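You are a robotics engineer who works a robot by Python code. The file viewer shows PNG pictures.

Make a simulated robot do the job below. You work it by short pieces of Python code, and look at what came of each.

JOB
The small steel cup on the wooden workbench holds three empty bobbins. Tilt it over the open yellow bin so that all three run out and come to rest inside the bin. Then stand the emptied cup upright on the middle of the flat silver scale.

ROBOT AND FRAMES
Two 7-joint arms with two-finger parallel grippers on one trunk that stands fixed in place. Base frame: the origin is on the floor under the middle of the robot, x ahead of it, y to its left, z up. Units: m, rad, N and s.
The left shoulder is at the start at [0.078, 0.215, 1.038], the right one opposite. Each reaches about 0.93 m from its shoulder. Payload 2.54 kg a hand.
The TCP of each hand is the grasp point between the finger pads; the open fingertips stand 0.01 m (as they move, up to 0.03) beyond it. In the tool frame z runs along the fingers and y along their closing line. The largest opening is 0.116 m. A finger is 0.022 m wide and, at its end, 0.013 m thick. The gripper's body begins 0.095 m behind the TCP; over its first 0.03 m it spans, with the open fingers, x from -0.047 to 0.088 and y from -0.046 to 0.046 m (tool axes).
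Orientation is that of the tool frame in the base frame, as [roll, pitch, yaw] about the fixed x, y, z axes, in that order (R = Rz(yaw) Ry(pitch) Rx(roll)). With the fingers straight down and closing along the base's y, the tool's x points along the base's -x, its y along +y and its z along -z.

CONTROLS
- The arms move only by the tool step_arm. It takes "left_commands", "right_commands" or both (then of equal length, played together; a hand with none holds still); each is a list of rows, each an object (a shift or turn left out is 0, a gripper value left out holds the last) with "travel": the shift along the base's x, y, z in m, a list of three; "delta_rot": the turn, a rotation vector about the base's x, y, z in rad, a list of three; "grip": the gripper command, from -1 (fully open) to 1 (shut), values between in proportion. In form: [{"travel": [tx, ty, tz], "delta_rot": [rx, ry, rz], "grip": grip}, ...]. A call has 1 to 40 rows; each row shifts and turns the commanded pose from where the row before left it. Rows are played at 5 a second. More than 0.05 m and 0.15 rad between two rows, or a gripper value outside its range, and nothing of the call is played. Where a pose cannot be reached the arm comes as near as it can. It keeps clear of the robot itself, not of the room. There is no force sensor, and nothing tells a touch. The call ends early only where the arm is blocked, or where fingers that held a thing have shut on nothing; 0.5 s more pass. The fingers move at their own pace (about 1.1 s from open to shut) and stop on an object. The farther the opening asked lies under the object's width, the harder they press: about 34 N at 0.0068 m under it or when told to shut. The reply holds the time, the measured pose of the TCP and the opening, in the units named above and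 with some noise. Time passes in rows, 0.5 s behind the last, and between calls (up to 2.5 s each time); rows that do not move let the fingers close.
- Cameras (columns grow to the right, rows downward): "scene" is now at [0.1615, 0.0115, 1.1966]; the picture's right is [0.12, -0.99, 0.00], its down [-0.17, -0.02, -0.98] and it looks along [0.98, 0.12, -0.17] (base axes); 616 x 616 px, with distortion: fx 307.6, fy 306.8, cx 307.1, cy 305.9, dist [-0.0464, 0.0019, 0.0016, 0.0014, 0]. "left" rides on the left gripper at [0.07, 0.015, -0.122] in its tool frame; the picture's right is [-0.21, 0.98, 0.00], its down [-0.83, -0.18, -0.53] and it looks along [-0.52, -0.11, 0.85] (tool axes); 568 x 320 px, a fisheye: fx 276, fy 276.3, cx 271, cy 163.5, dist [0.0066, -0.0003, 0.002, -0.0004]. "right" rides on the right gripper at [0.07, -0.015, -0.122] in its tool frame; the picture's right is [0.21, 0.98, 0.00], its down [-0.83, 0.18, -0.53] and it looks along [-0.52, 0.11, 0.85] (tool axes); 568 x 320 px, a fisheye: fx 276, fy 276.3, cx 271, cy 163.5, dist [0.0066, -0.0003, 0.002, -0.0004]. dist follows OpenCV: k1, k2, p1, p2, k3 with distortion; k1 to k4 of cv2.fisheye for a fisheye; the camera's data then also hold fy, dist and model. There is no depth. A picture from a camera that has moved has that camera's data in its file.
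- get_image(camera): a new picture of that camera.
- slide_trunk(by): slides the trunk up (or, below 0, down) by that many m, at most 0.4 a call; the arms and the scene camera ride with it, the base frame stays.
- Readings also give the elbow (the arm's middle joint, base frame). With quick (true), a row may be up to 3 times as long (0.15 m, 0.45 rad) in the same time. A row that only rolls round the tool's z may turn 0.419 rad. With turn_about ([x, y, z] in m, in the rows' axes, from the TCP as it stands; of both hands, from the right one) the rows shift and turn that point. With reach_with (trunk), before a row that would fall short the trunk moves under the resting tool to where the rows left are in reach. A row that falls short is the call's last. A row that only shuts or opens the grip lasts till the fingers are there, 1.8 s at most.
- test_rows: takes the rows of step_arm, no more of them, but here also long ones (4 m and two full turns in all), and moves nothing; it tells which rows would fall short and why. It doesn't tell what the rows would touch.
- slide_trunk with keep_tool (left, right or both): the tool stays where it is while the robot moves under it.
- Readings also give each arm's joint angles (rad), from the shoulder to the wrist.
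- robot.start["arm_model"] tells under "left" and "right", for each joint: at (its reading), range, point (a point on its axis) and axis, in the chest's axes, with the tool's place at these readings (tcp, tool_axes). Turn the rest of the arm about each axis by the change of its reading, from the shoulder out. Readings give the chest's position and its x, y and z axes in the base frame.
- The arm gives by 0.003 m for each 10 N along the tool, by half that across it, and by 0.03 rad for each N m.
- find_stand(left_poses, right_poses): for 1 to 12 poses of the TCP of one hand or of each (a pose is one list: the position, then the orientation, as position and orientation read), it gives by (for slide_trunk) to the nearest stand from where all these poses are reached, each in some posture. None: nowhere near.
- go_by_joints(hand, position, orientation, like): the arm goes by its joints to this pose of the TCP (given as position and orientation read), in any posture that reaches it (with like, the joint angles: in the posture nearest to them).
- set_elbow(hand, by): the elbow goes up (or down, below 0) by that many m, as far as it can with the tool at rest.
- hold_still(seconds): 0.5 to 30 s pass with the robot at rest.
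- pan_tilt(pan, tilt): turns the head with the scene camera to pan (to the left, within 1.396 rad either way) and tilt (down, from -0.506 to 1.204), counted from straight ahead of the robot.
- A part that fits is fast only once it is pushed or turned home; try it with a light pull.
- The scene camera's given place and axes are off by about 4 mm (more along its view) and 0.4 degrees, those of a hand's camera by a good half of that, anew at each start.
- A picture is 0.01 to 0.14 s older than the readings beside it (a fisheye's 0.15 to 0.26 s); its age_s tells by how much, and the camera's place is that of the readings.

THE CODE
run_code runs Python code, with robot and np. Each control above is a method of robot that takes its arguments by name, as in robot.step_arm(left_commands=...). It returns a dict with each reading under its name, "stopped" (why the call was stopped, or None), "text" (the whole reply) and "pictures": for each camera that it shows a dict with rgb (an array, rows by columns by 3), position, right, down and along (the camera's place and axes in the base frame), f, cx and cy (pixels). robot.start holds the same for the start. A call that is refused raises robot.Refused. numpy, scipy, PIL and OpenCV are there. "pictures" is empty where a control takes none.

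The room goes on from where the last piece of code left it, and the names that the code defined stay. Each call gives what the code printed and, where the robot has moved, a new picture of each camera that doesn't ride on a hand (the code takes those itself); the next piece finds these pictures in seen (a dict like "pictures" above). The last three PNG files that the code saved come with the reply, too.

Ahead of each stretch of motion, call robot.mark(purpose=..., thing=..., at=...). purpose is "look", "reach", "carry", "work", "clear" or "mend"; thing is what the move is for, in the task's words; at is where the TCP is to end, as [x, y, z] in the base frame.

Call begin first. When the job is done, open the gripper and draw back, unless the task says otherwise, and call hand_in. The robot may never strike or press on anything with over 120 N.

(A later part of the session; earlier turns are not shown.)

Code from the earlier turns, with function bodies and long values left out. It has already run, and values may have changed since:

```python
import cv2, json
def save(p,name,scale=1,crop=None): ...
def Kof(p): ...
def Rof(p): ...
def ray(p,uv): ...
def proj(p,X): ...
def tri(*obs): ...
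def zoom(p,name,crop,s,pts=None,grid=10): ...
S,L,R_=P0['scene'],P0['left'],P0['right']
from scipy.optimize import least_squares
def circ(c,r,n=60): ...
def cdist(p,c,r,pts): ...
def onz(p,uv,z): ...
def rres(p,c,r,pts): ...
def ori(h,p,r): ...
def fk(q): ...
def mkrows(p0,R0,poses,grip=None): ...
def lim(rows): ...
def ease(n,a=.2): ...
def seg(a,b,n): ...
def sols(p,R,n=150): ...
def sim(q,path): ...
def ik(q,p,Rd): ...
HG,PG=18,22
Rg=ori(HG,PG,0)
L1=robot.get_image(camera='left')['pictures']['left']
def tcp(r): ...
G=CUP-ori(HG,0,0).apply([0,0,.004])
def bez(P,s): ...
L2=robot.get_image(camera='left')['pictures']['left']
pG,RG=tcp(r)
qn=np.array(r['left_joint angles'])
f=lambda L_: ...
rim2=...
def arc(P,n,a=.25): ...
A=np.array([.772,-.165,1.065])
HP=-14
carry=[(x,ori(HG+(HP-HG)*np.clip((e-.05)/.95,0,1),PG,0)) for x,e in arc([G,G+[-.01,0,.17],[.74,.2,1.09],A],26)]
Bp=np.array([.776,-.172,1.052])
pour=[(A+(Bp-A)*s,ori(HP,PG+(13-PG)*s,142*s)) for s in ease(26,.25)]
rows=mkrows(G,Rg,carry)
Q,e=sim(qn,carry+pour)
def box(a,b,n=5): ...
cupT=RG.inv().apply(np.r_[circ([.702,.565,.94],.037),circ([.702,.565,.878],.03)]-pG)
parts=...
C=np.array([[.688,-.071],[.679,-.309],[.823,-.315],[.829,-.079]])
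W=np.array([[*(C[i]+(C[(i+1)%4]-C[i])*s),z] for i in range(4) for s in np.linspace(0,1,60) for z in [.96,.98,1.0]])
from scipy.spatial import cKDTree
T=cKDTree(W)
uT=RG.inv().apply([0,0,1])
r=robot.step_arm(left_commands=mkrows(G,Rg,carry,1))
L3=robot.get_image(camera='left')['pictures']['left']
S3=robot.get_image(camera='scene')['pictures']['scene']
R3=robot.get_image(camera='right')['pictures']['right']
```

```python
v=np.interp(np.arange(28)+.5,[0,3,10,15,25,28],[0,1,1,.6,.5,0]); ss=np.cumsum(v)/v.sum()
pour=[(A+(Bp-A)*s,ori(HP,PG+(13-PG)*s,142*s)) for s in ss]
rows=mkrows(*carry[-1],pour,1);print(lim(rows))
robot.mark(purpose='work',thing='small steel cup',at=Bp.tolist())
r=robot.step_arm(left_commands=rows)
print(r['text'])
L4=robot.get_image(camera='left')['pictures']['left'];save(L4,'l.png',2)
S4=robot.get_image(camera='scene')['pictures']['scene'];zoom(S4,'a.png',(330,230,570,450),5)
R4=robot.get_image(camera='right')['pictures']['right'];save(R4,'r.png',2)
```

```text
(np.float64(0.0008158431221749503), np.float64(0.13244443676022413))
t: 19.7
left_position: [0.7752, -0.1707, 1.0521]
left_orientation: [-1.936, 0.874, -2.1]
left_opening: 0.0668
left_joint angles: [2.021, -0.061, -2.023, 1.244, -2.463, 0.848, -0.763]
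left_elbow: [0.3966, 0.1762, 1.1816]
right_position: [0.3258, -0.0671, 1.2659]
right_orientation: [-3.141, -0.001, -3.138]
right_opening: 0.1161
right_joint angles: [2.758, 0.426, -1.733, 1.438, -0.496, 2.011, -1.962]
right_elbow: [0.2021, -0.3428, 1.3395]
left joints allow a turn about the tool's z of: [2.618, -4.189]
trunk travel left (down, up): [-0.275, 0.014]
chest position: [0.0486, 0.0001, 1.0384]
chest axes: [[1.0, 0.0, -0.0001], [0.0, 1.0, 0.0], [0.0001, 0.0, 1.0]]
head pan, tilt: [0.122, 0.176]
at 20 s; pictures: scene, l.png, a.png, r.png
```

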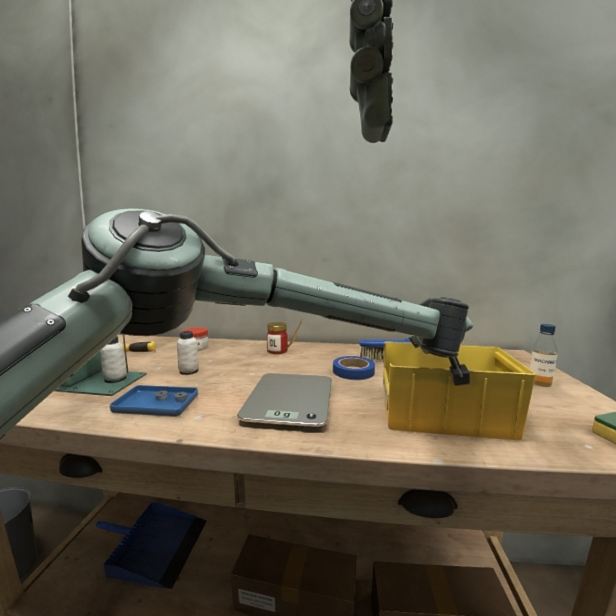

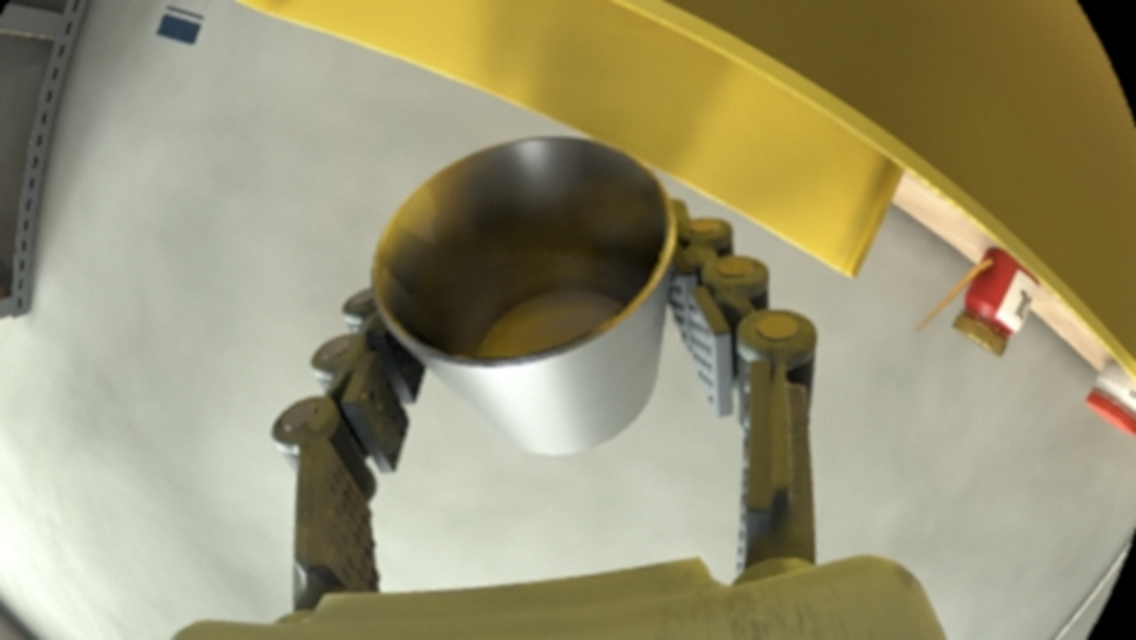

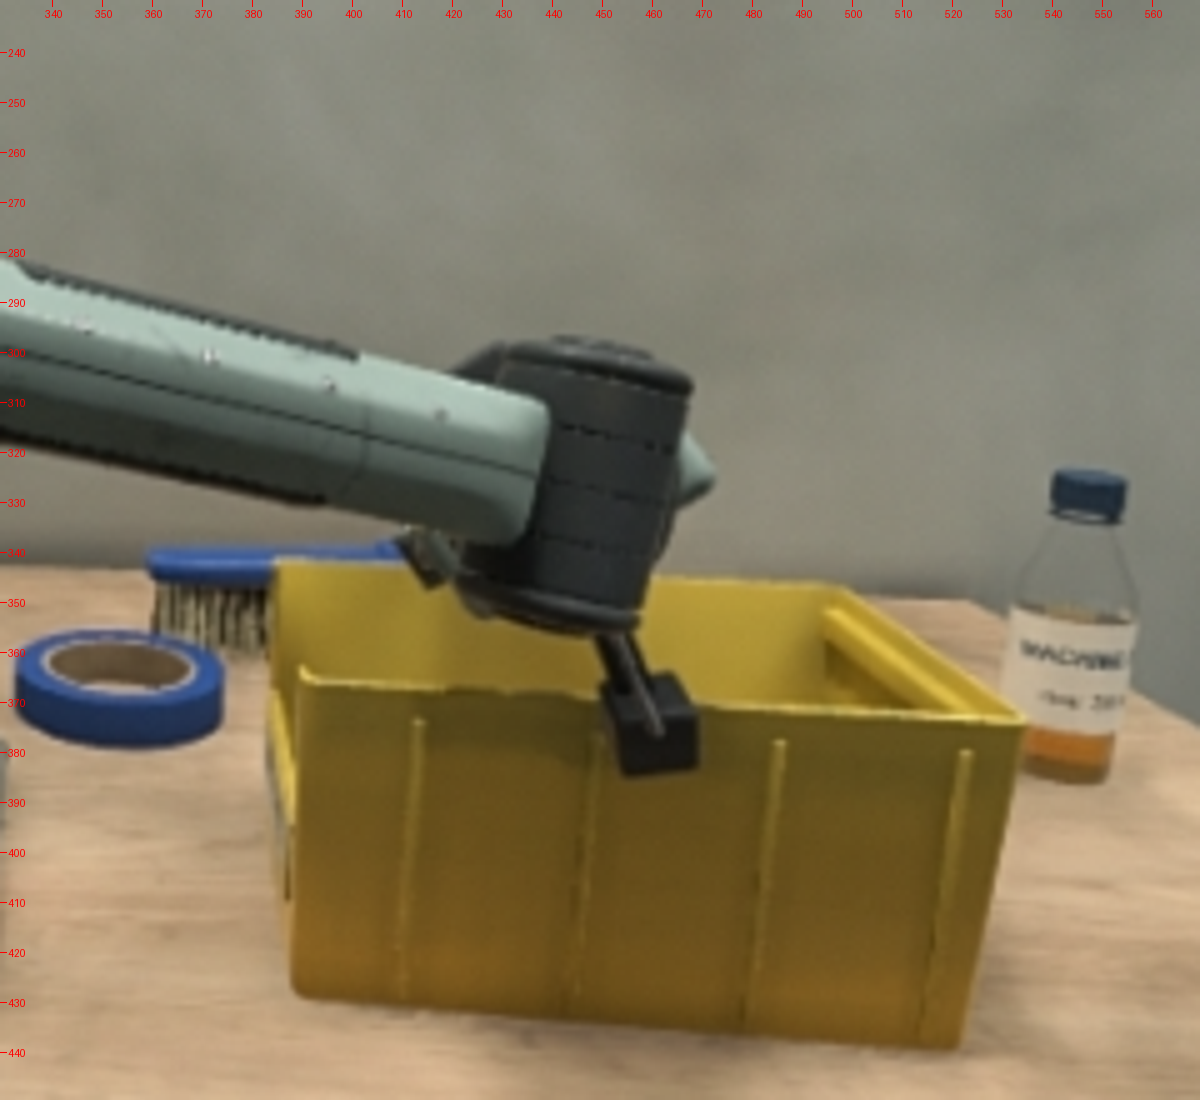

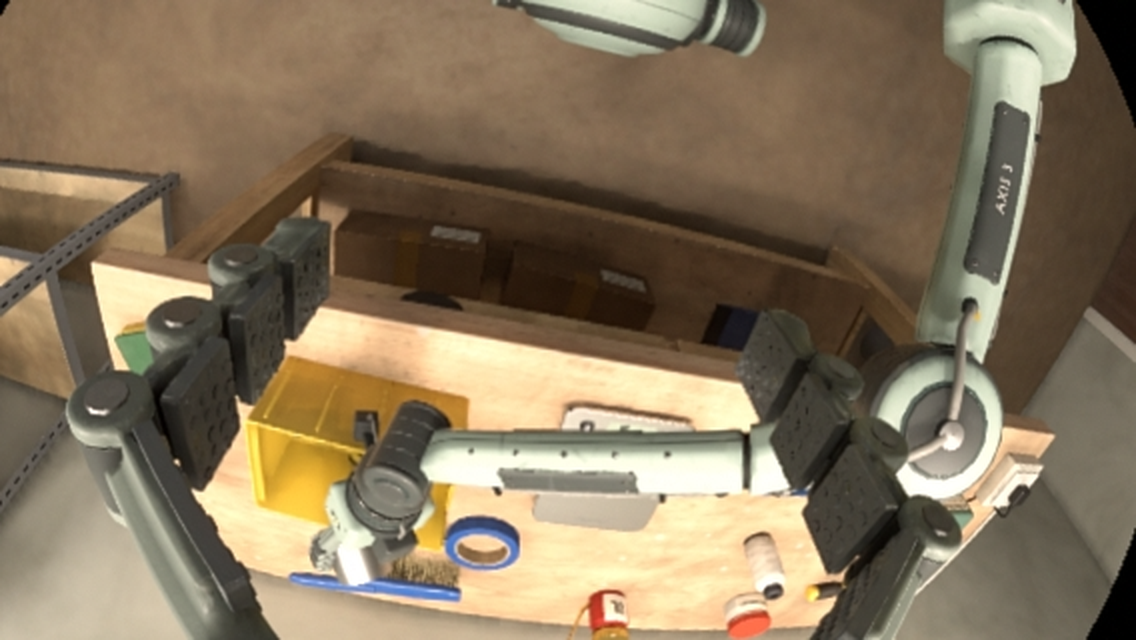

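```python
mask=np.zeros((640,1136),np.uint8)
for poly in [[(373,280),(385,228),(430,177),(490,146),(550,135),(610,146),(655,178),(674,225),(660,380),(620,435),(550,455),(490,430),(420,360)],
 [(670,198),(732,222),(768,270),(817,320),(817,565),(738,575),(740,390),(715,417),(668,300)],
 [(372,290),(343,305),(310,350),(273,420),(292,480),(292,615),(380,600),(375,480),(400,465),(425,370)],
 [(170,640),(200,620),(325,592),(700,558),(880,555),(920,580),(950,640)]]:
    cv2.fillPoly(mask,[np.array(poly,np.int32)],1)
FL=np.array([[x,y,.888] for x in np.linspace(.697,.812,9) for y in np.linspace(-.295,-.098,14)])
def campose(p,R):
    c=dict(L3);p3,R3_=carry[-1]
    c['position']=p+R.apply([.07,.015,-.122])
    for k in ['right','down','along']: c[k]=(R*R3_.inv()).apply(L3[k])
    return c
def vis(p,R):
    c=campose(p,R);uv=proj(c,FL)*2;o=c['position'];n=0
    for X,(u,v) in zip(FL,uv):
        top=X+(o-X)*(.999-X[2])/(o[2]-X[2]); low=X+(o-X)*(.955-X[2])/(o[2]-X[2])
        if 0<=u<1120 and 0<=v<640 and not mask[int(v),int(u)] and (top[0]>.686 or top[1]>-.07) and low[1]<-.075: n+=1
    return n/len(FL)
for rl in [0,20,40]:
  for z in [1.07,1.10]:
    print(rl,z,[(y,round(vis(np.array([.775,y,z]),ori(HP,PG,rl)),2)) for y in [-.15,-.12,-.09,-.06,-.03,0,.03,.06]])
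```

```text
0 1.07 [(-0.15, 0.53), (-0.12, 0.6), (-0.09, 0.67), (-0.06, 0.71), (-0.03, 0.76), (0, 0.85), (0.03, 0.91), (0.06, 0.86)]
0 1.1 [(-0.15, 0.5), (-0.12, 0.57), (-0.09, 0.63), (-0.06, 0.69), (-0.03, 0.75), (0, 0.83), (0.03, 0.9), (0.06, 0.93)]
20 1.07 [(-0.15, 0.66), (-0.12, 0.72), (-0.09, 0.77), (-0.06, 0.87), (-0.03, 0.94), (0, 0.96), (0.03, 0.86), (0.06, 0.8)]
20 1.1 [(-0.15, 0.64), (-0.12, 0.71), (-0.09, 0.78), (-0.06, 0.87), (-0.03, 0.95), (0, 0.98), (0.03, 0.89), (0.06, 0.85)]
40 1.07 [(-0.15, 0.7), (-0.12, 0.78), (-0.09, 0.84), (-0.06, 0.87), (-0.03, 0.87), (0, 0.77), (0.03, 0.59), (0.06, 0.46)]
40 1.1 [(-0.15, 0.82), (-0.12, 0.92), (-0.09, 0.97), (-0.06, 0.97), (-0.03, 0.94), (0, 0.9), (0.03, 0.79), (0.06, 0.58)]
at 20 s; pictures: none, as the robot has not moved
```

```python
M=np.array([.770,.035,1.075])
back=[(bez([Bp,Bp+[0,0,.025],[.774,-.10,1.095],M],s),ori(HP,13+(PG-13)*s,142*(1-s))) for s in ease(22,.2)]
rows=mkrows(*pour[-1],back,1);print(lim(rows))
cl={k:min(T.query(R.apply(v)+p)[0].min() for p,R in back).round(3) for k,v in parts.items()};print(cl)
t=robot.test_rows(left_commands=rows)['text'];print(t)
assert min(cl.values())>.015 and 'every row' in t
robot.mark(purpose='carry',thing='small steel cup',at=[.762,.122,.933])
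r=robot.step_arm(left_commands=rows)
print(r['text'])
L5=robot.get_image(camera='left')['pictures']['left'];save(L5,'l.png',2);zoom(L5,'a.png',(370,80,568,280),5)
```

```text
(np.float64(0.020208416462049187), np.float64(0.14080749850567978))
{'cup': np.float64(0.037), 'fing': np.float64(0.022), 'tips': np.float64(0.026), 'body': np.float64(0.021), 'cam': np.float64(0.026)}
every row is in reach
t: 24.5
left_position: [0.7701, 0.0339, 1.0744]
left_orientation: [3.141, -1.187, -0.244]
left_opening: 0.0668
left_joint angles: [1.602, 0.497, -1.26, 1.587, -2.442, 1.096, 0.934]
left_elbow: [0.3929, 0.364, 1.056]
right_position: [0.3258, -0.067, 1.2659]
right_orientation: [-3.141, -0.001, -3.138]
right_opening: 0.1161
right_joint angles: [2.758, 0.424, -1.731, 1.438, -0.496, 2.011, -1.962]
right_elbow: [0.2021, -0.3428, 1.3395]
left joints allow a turn about the tool's z of: [4.887, -2.618]
trunk travel left (down, up): [-0.275, 0.014]
chest position: [0.0485, 0.0001, 1.0382]
chest axes: [[1.0, 0.0, 0.0], [0.0, 1.0, -0.0001], [0.0, 0.0001, 1.0]]
head pan, tilt: [0.122, 0.176]
at 25 s; pictures: scene, l.png, a.png
```

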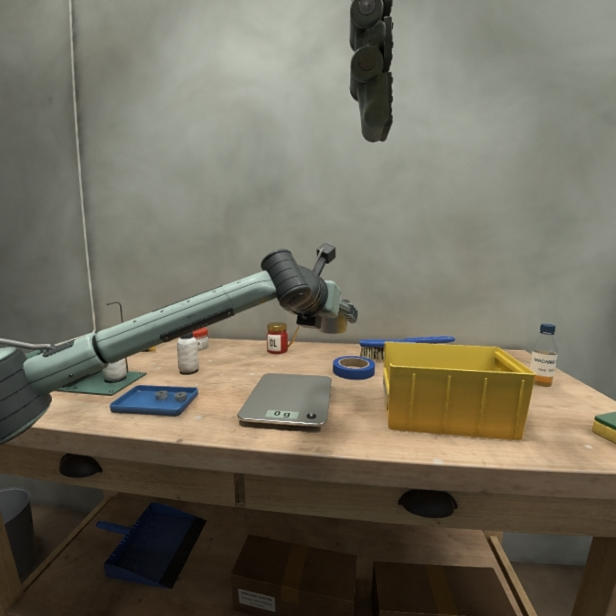

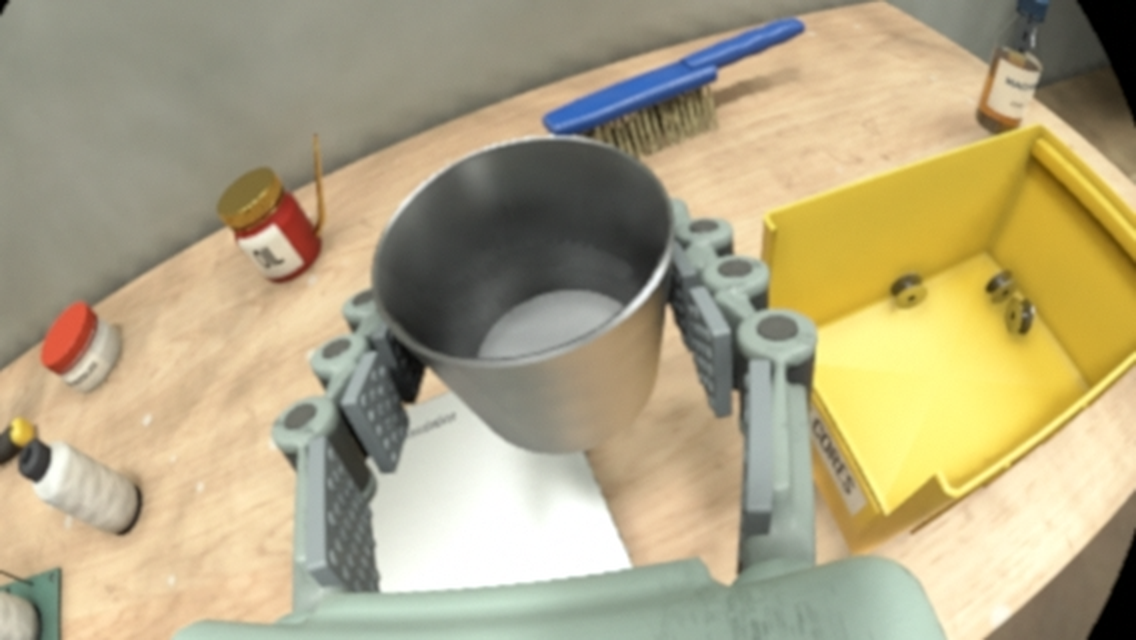

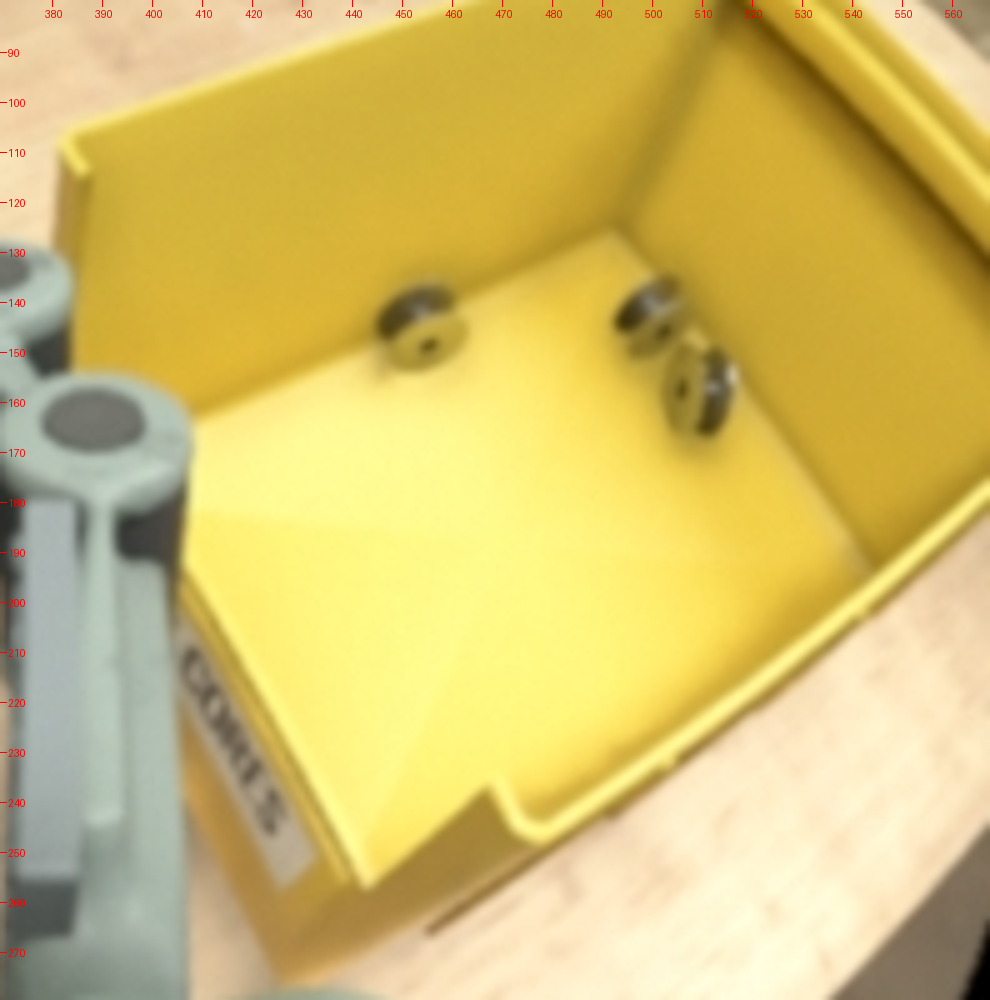

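```python
L6=robot.get_image(camera='left')['pictures']['left'];zoom(L6,'a.png',(420,110,540,190),6)
zoom(L,'b.png',(200,160,350,280),8)
zoom(S,'c.png',(180,355,350,445),8)
print('logo',tri((L3,(90.5,259)),(L5,(215,212.5))))
print('spots',tri((L3,(51,254.5)),(L5,(155,177.5))),tri((L3,(66.5,216.5)),(L5,(156,140))))
```

```text
logo (array([0.8574, 0.118 , 0.8988]), [array([-0.3, -0.8]), array([0.3, 0.9])])
spots (array([0.8649, 0.1514, 0.9634]), [array([ -8.4, -12.3]), array([10. , 15.2])]) (array([0.9372, 0.1526, 0.9455]), [array([ -9.8, -12.4]), array([10.9, 14.9])])
at 25 s; pictures: a.png, b.png, c.png
```

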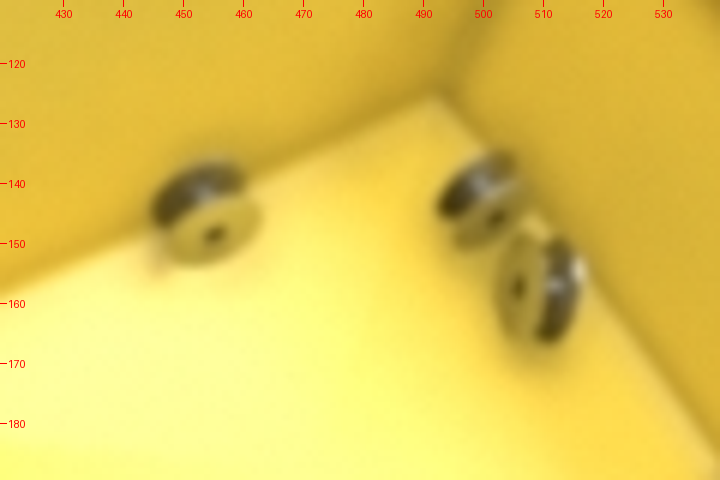

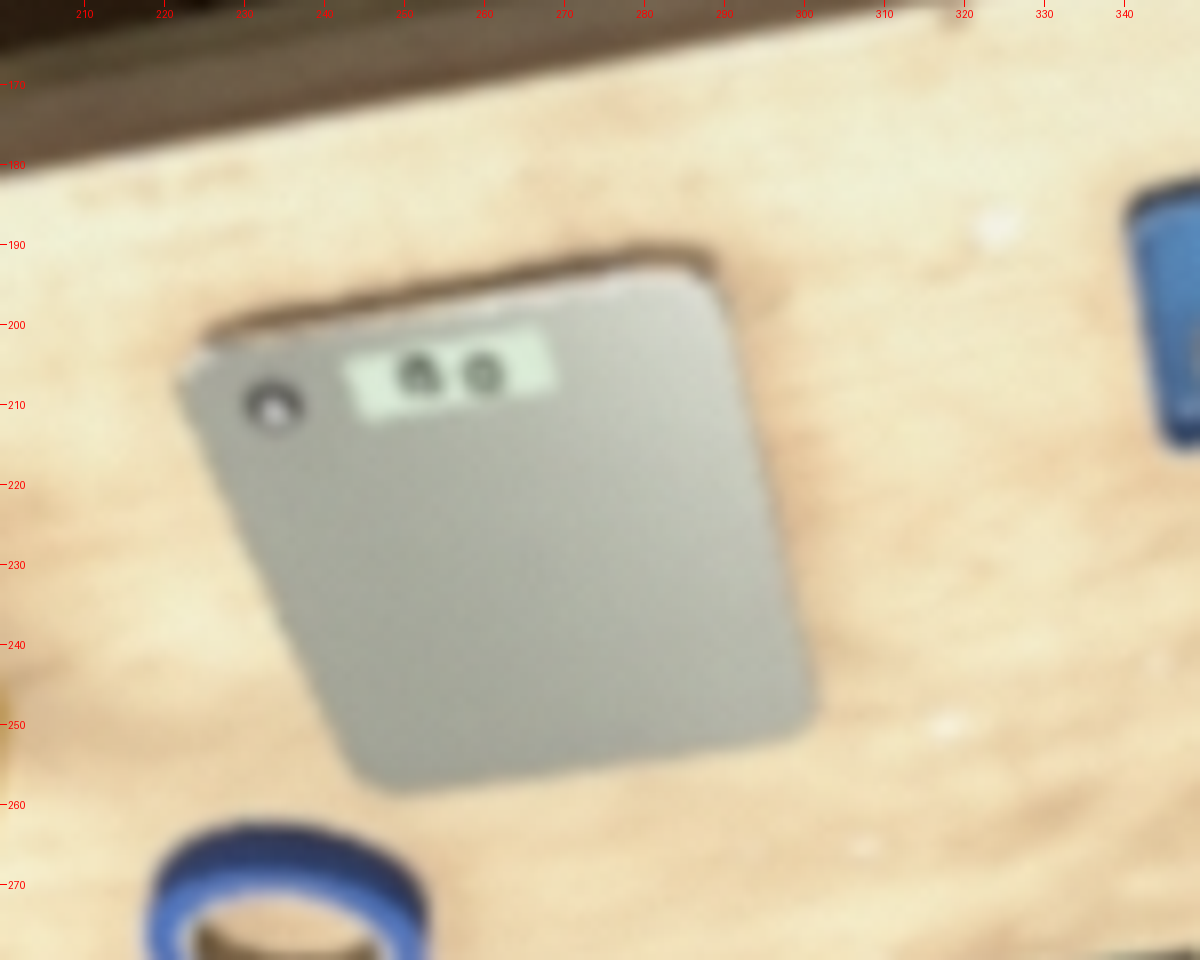

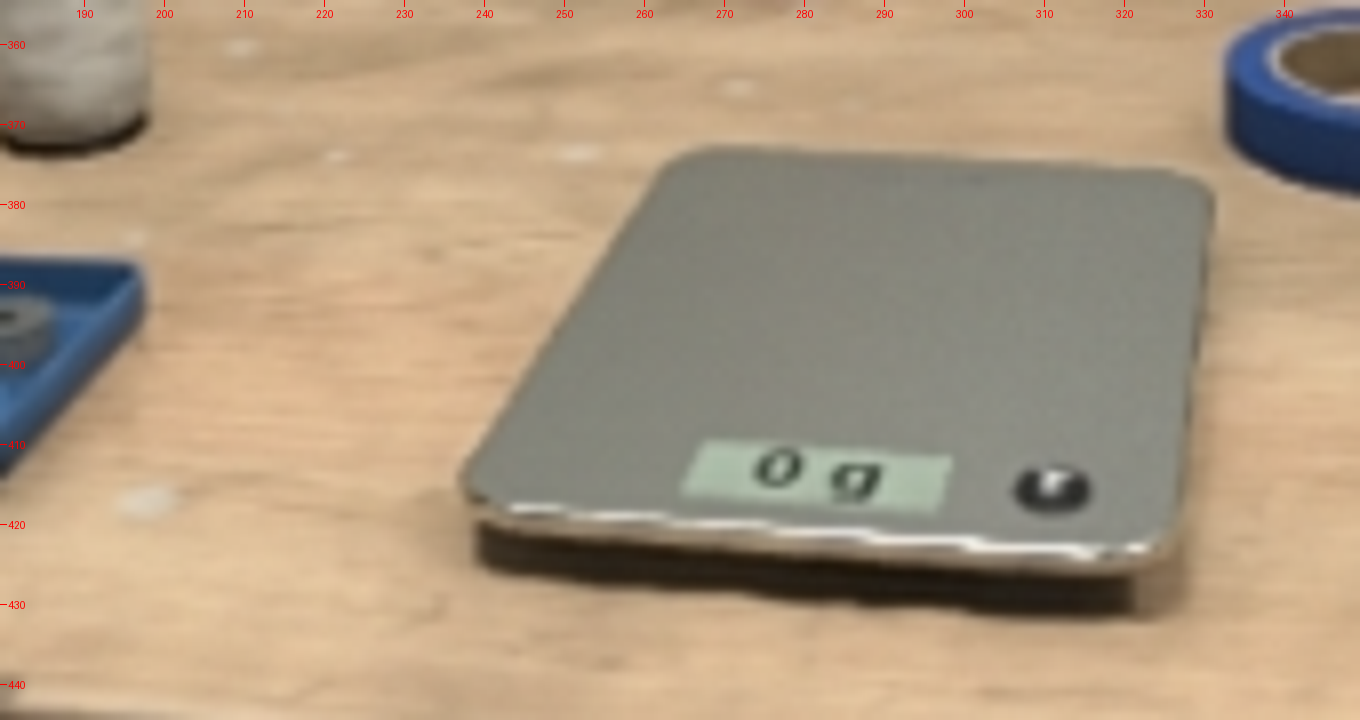

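```python
s_=lambda x,y:(S,(180+x/8-.5,355+y/8-.5)); l_=lambda x,y:(L,(200+x/8-.5,160+y/8-.5)); r_=lambda x,y:(R_,(100+x/5-.5,150+y/5-.5))
print('spot1',tri(s_(146,500),l_(998,228),r_(1366,341)),tri(s_(146,500),l_(998,228))[0])
print('spot2',tri(s_(577,152),l_(947,724),r_(1150,592)),tri(s_(577,152),l_(947,724))[0],tri(l_(947,724),(L3,(51,254.5)))[0])
print('zero',tri(s_(777,468),l_(483,375),r_(1094,336)),tri(s_(777,468),l_(483,375))[0])
print('disp',tri(s_(702,439),l_(558,390))[0],tri(s_(953,457),l_(364,425))[0],tri(s_(679,496),l_(540,324))[0],tri(s_(938,515),l_(341,360))[0])
for z in [.895,.898]:
    print(z,'front',onz(*s_(810,528),z).round(3),onz(*l_(450,308),z).round(3),'back',onz(*s_(950,157),z).round(3),onz(*l_(600,767),z).round(3),onz(L5,(215,200),z).round(3))
    print('left',onz(*s_(565,310),z).round(3),onz(*l_(772,500),z).round(3),'right',onz(*s_(1198,350),z).round(3),onz(*l_(260,580),z).round(3),onz(L5,(304,255),z).round(3))
print(cupT[:60].mean(0),ori(-10,PG,0).apply(cupT[60:].mean(0)))
```

```text
spot1 (array([0.6737, 0.2873, 0.8812]), [array([0.5, 0. ]), array([0.3, 1.2]), array([ 0.5, -1.1])]) [0.6688 0.2865 0.8836]
spot2 (array([0.9008, 0.2485, 0.8792]), [array([0.5, 0.3]), array([0.2, 1.5]), array([ 0.7, -1.2])]) [0.8904 0.2477 0.8833] [0.9055 0.2492 0.8724]
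zero (array([0.681 , 0.1319, 0.8979]), [array([ 0.8, -0.1]), array([0.4, 0.9]), array([ 0.5, -1. ])]) [0.6762 0.1322 0.9003]
disp [0.6858 0.1525 0.901 ] [0.6891 0.0926 0.8991] [0.6618 0.1523 0.8995] [0.6637 0.0924 0.8985]
0.895 front [0.661 0.121 0.895] [0.654 0.128 0.895] back [0.877 0.122 0.895] [0.869 0.127 0.895] [0.879 0.115 0.895]
left [0.759 0.209 0.895] [0.75  0.206 0.895] right [0.758 0.039 0.895] [0.753 0.039 0.895] [0.77  0.037 0.895]
0.898 front [0.656 0.12  0.898] [0.651 0.129 0.898] back [0.87  0.121 0.898] [0.865 0.128 0.898] [0.877 0.115 0.898]
left [0.753 0.207 0.898] [0.747 0.206 0.898] right [0.752 0.038 0.898] [0.75  0.04  0.898] [0.769 0.037 0.898]
[ 0.02569618 -0.00058959 -0.00504168] [ 0.00514448 -0.00034624 -0.03628601]
at 25 s; pictures: none, as the robot has not moved
```

```python
PL=np.array([.760,.123,.9315]); Rp=ori(HP,PG,0)
n=14; v=np.interp(np.arange(n)+.5,[0,3,6,11,14],[0,1,1,.25,.03]); ee=np.cumsum(v)/v.sum()
down=[(bez([M,[.762,.123,1.04],PL+[0,0,.05],PL],s),Rp) for s in ee]
rows=mkrows(*back[-1],down,1);print(lim(rows))
t=robot.test_rows(left_commands=rows)['text'];print(t); assert 'every row' in t
robot.mark(purpose='carry',thing='small steel cup',at=PL.tolist())
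r=robot.step_arm(left_commands=rows)
print(r['text'])
L7=robot.get_image(camera='left')['pictures']['left'];save(L7,'l.png',2)
S7=robot.get_image(camera='scene')['pictures']['scene'];zoom(S7,'a.png',(180,320,370,445),7)
R7=robot.get_image(camera='right')['pictures']['right'];zoom(R7,'r.png',(240,160,400,290),7)
```

```text
(np.float64(0.025022301976957338), np.float64(0.0))
every row is in reach
t: 27.6
left_position: [0.7588, 0.1233, 0.933]
left_orientation: [-3.141, -1.187, -0.246]
left_opening: 0.0668
left_joint angles: [1.33, 0.759, -1.304, 1.756, -2.651, 0.871, 1.025]
left_elbow: [0.3381, 0.4433, 0.9807]
right_position: [0.3256, -0.0671, 1.266]
right_orientation: [-3.141, -0.001, -3.138]
right_opening: 0.1161
right_joint angles: [2.758, 0.424, -1.731, 1.438, -0.496, 2.011, -1.962]
right_elbow: [0.2021, -0.3428, 1.3395]
left joints allow a turn about the tool's z of: [5.061, -2.793]
trunk travel left (down, up): [-0.275, 0.014]
chest position: [0.0484, 0.0001, 1.0383]
chest axes: [[1.0, 0.0, 0.0001], [0.0, 1.0, 0.0], [-0.0001, 0.0, 1.0]]
head pan, tilt: [0.122, 0.176]
at 28 s; pictures: scene, l.png, a.png, r.png
```

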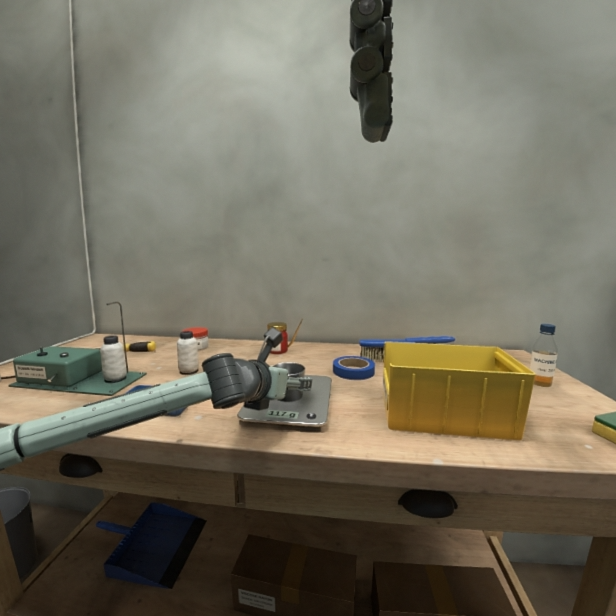

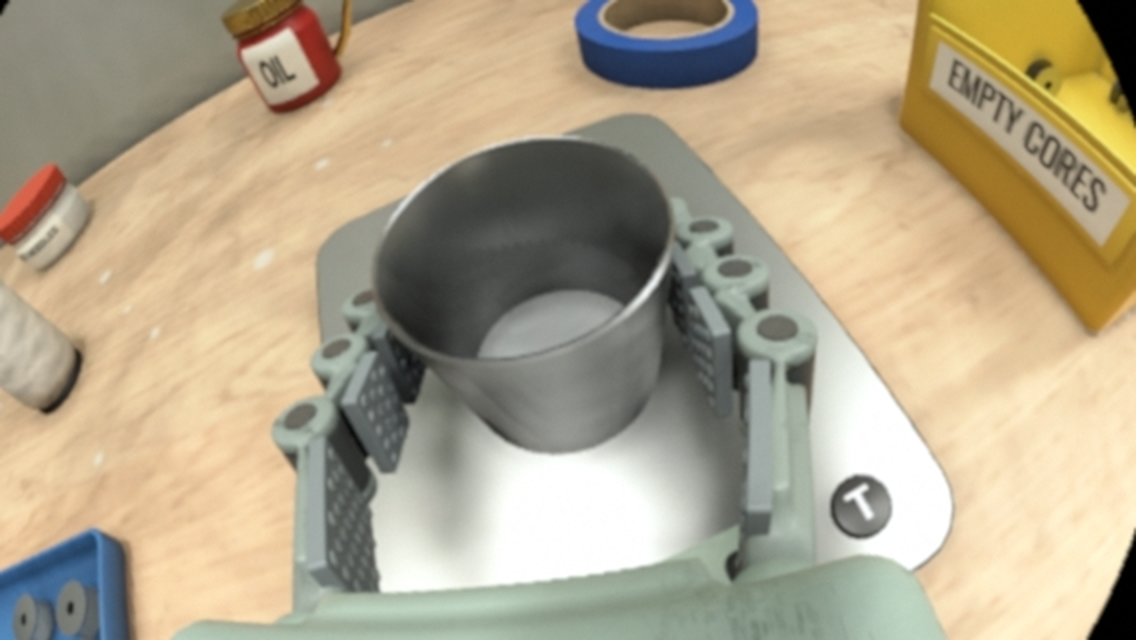

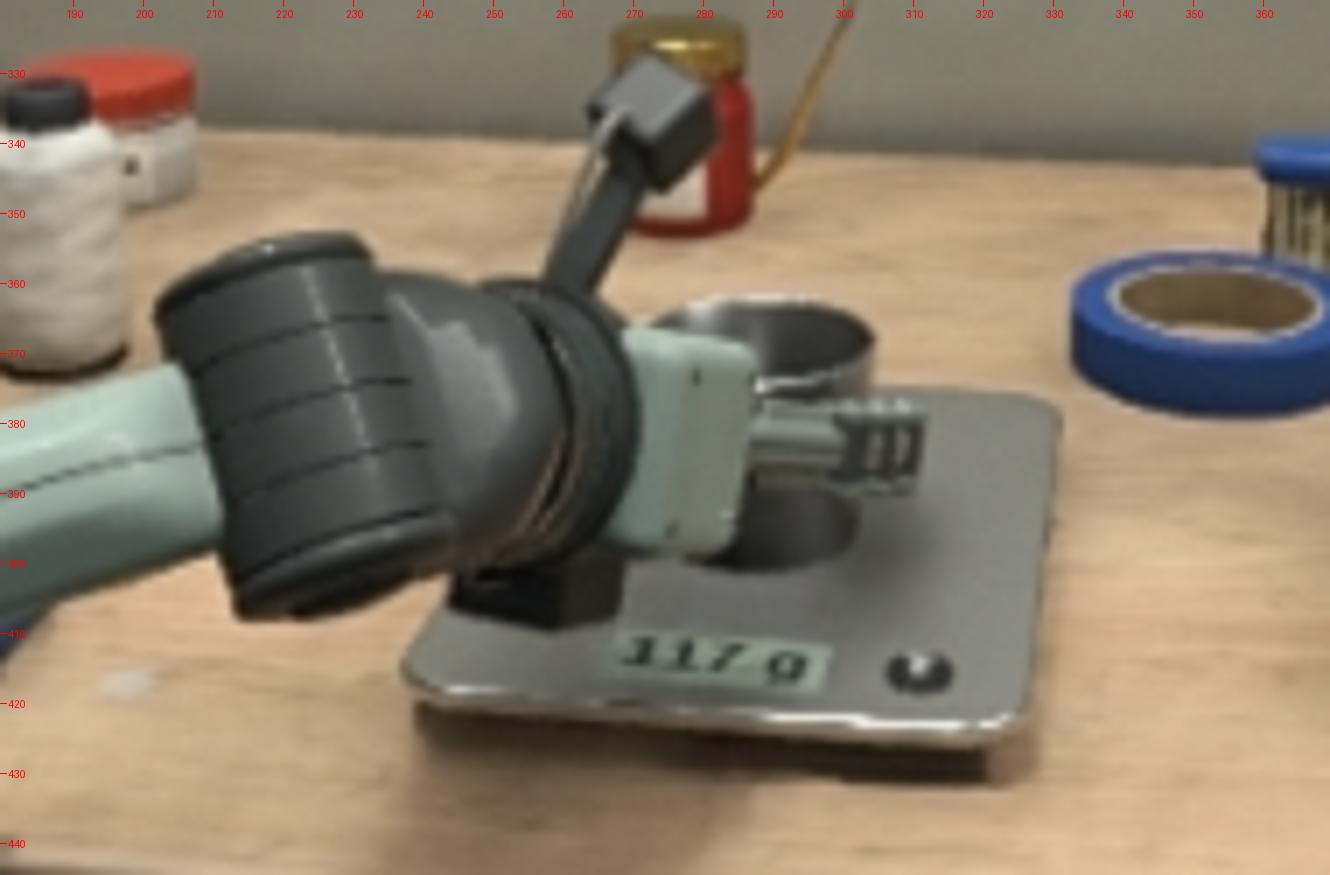

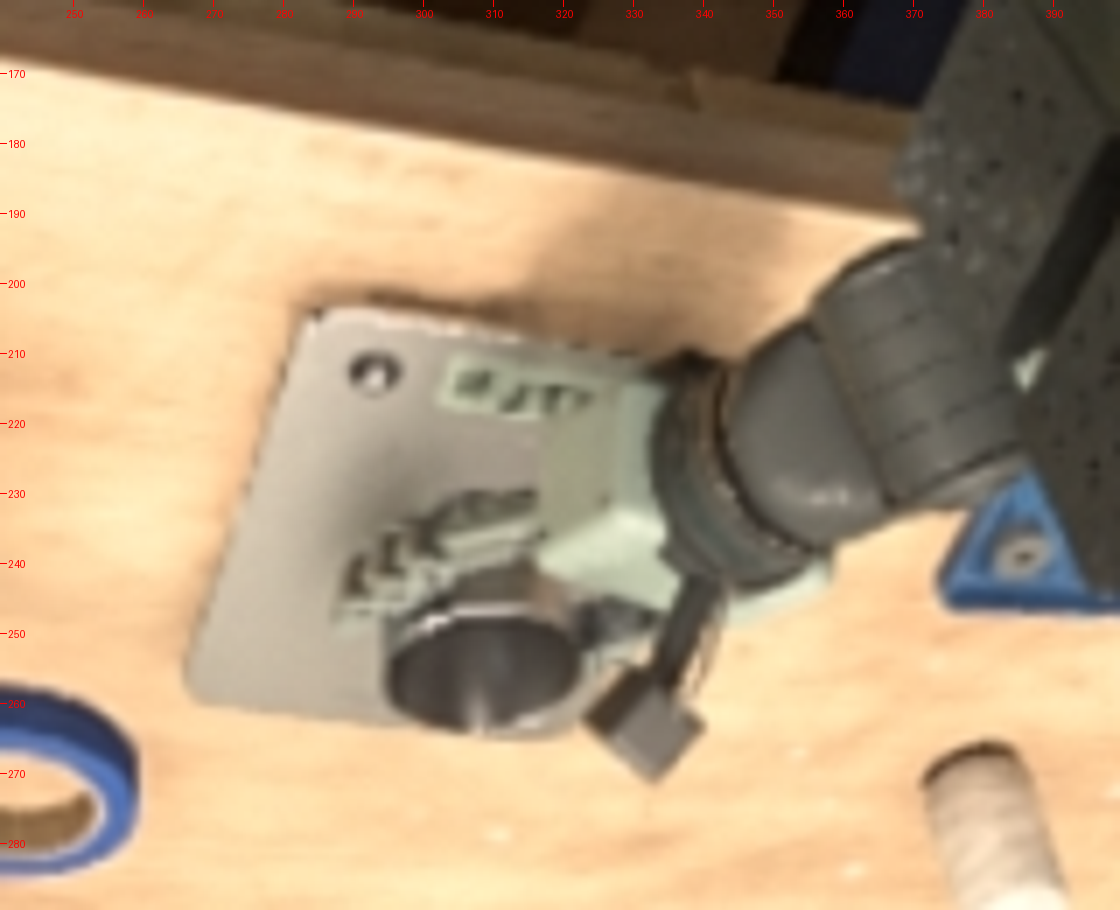

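```python
E=PL-Rp.apply([0,0,.14])+[0,0,.06]
ret=[(bez([PL,PL-Rp.apply([0,0,.09]),E],s),Rp) for s in ease(9,.3)]
rows=[{'grip':-1}]+mkrows(PL,Rp,ret,-1);print(lim(rows[1:]),E)
t=robot.test_rows(left_commands=rows)['text'];print(t); assert 'every row' in t
robot.mark(purpose='clear',thing='small steel cup',at=E.tolist())
r=robot.step_arm(left_commands=rows)
print(r['text'])
L8=robot.get_image(camera='left')['pictures']['left'];save(L8,'l.png',2)
S8=robot.get_image(camera='scene')['pictures']['scene'];zoom(S8,'a.png',(180,320,370,445),7,circ([.763,.122,.897],.03))
R8=robot.get_image(camera='right')['pictures']['right'];save(R8,'r.png',2)
```

```text
(np.float64(0.027343175131053485), np.float64(0.0)) [0.63405005 0.15440285 1.04394492]
every row is in reach
t: 30.8
left_position: [0.6337, 0.1559, 1.0444]
left_orientation: [3.141, -1.185, -0.242]
left_opening: 0.1159
left_joint angles: [1.518, 1.009, -1.201, 2.173, -2.374, 1.136, 1.023]
left_elbow: [0.2818, 0.4987, 1.0339]
right_position: [0.3257, -0.0671, 1.2659]
right_orientation: [-3.141, -0.001, -3.138]
right_opening: 0.1161
right_joint angles: [2.758, 0.426, -1.731, 1.438, -0.496, 2.011, -1.962]
right_elbow: [0.2013, -0.3411, 1.3392]
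left joints allow a turn about the tool's z of: [4.712, -2.967]
trunk travel left (down, up): [-0.275, 0.014]
chest position: [0.0485, 0.0001, 1.0383]
chest axes: [[1.0, 0.0, 0.0], [0.0, 1.0, 0.0], [0.0, 0.0, 1.0]]
head pan, tilt: [0.122, 0.176]
at 31 s; pictures: scene, l.png, a.png, r.png
```

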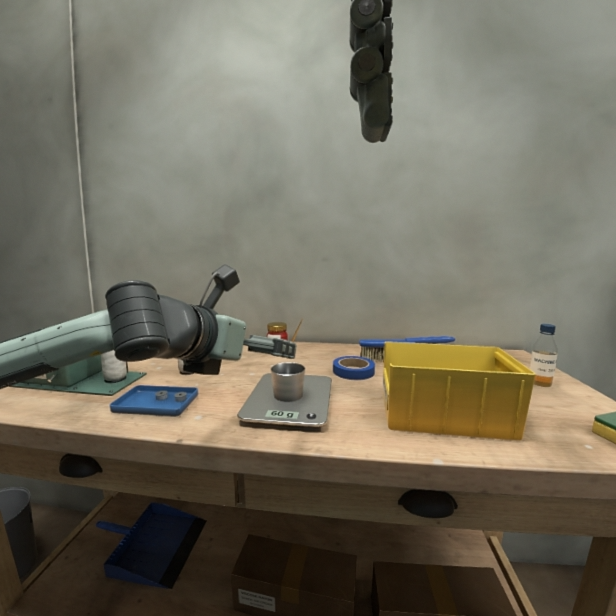

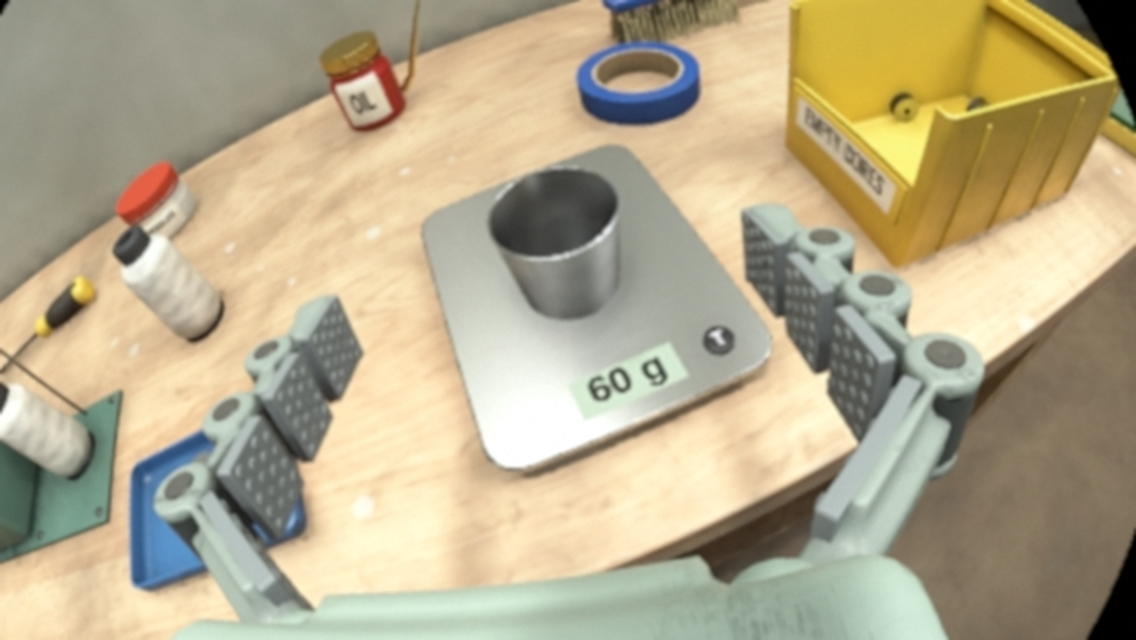

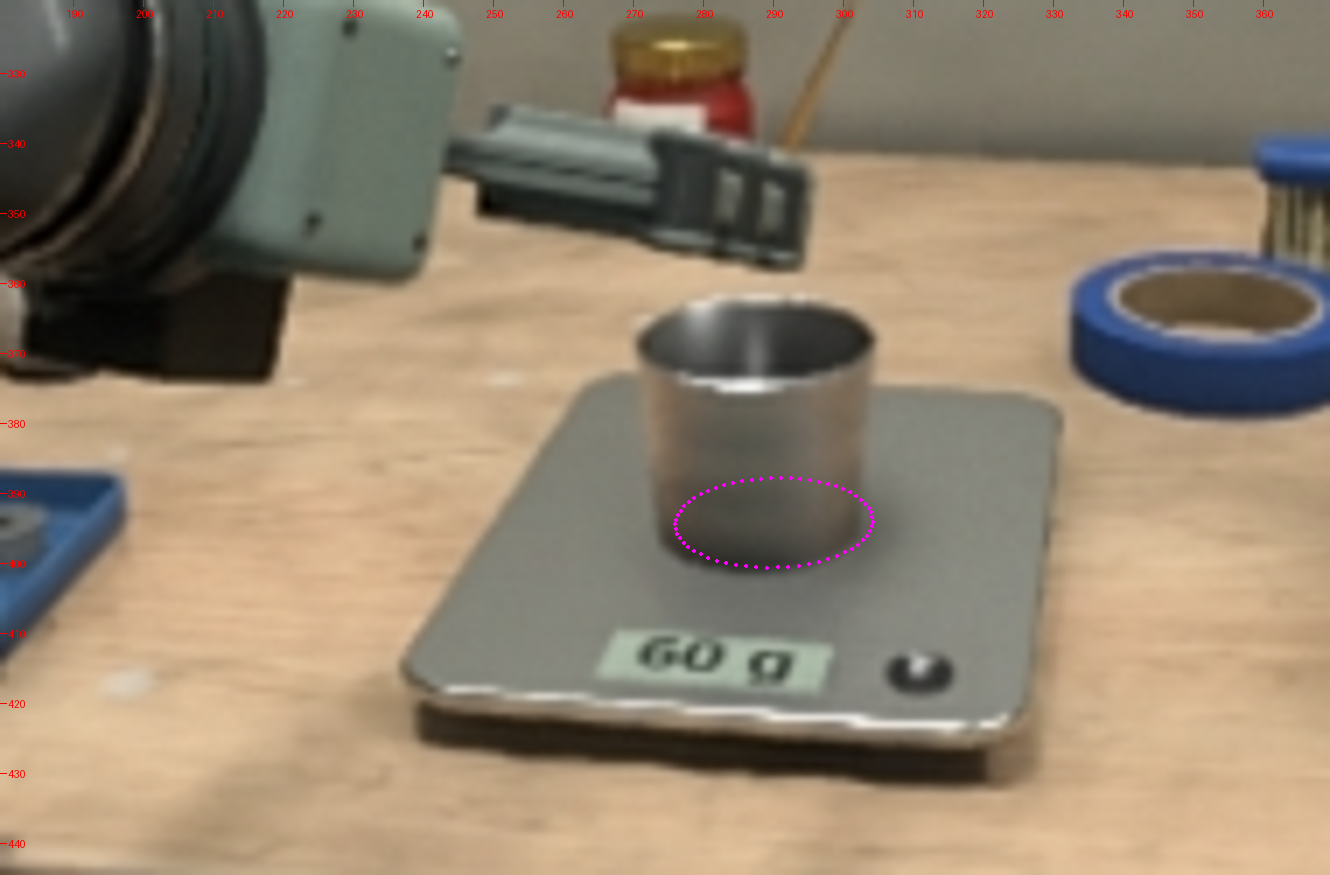

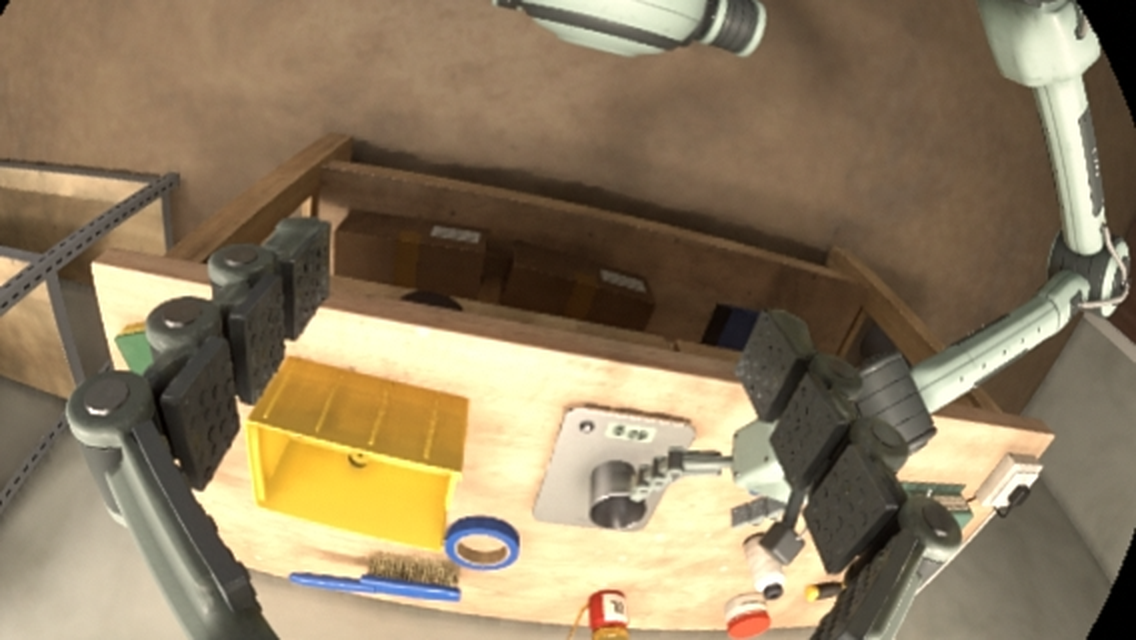

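Request:
hand_in()

```text
Handed in.
```

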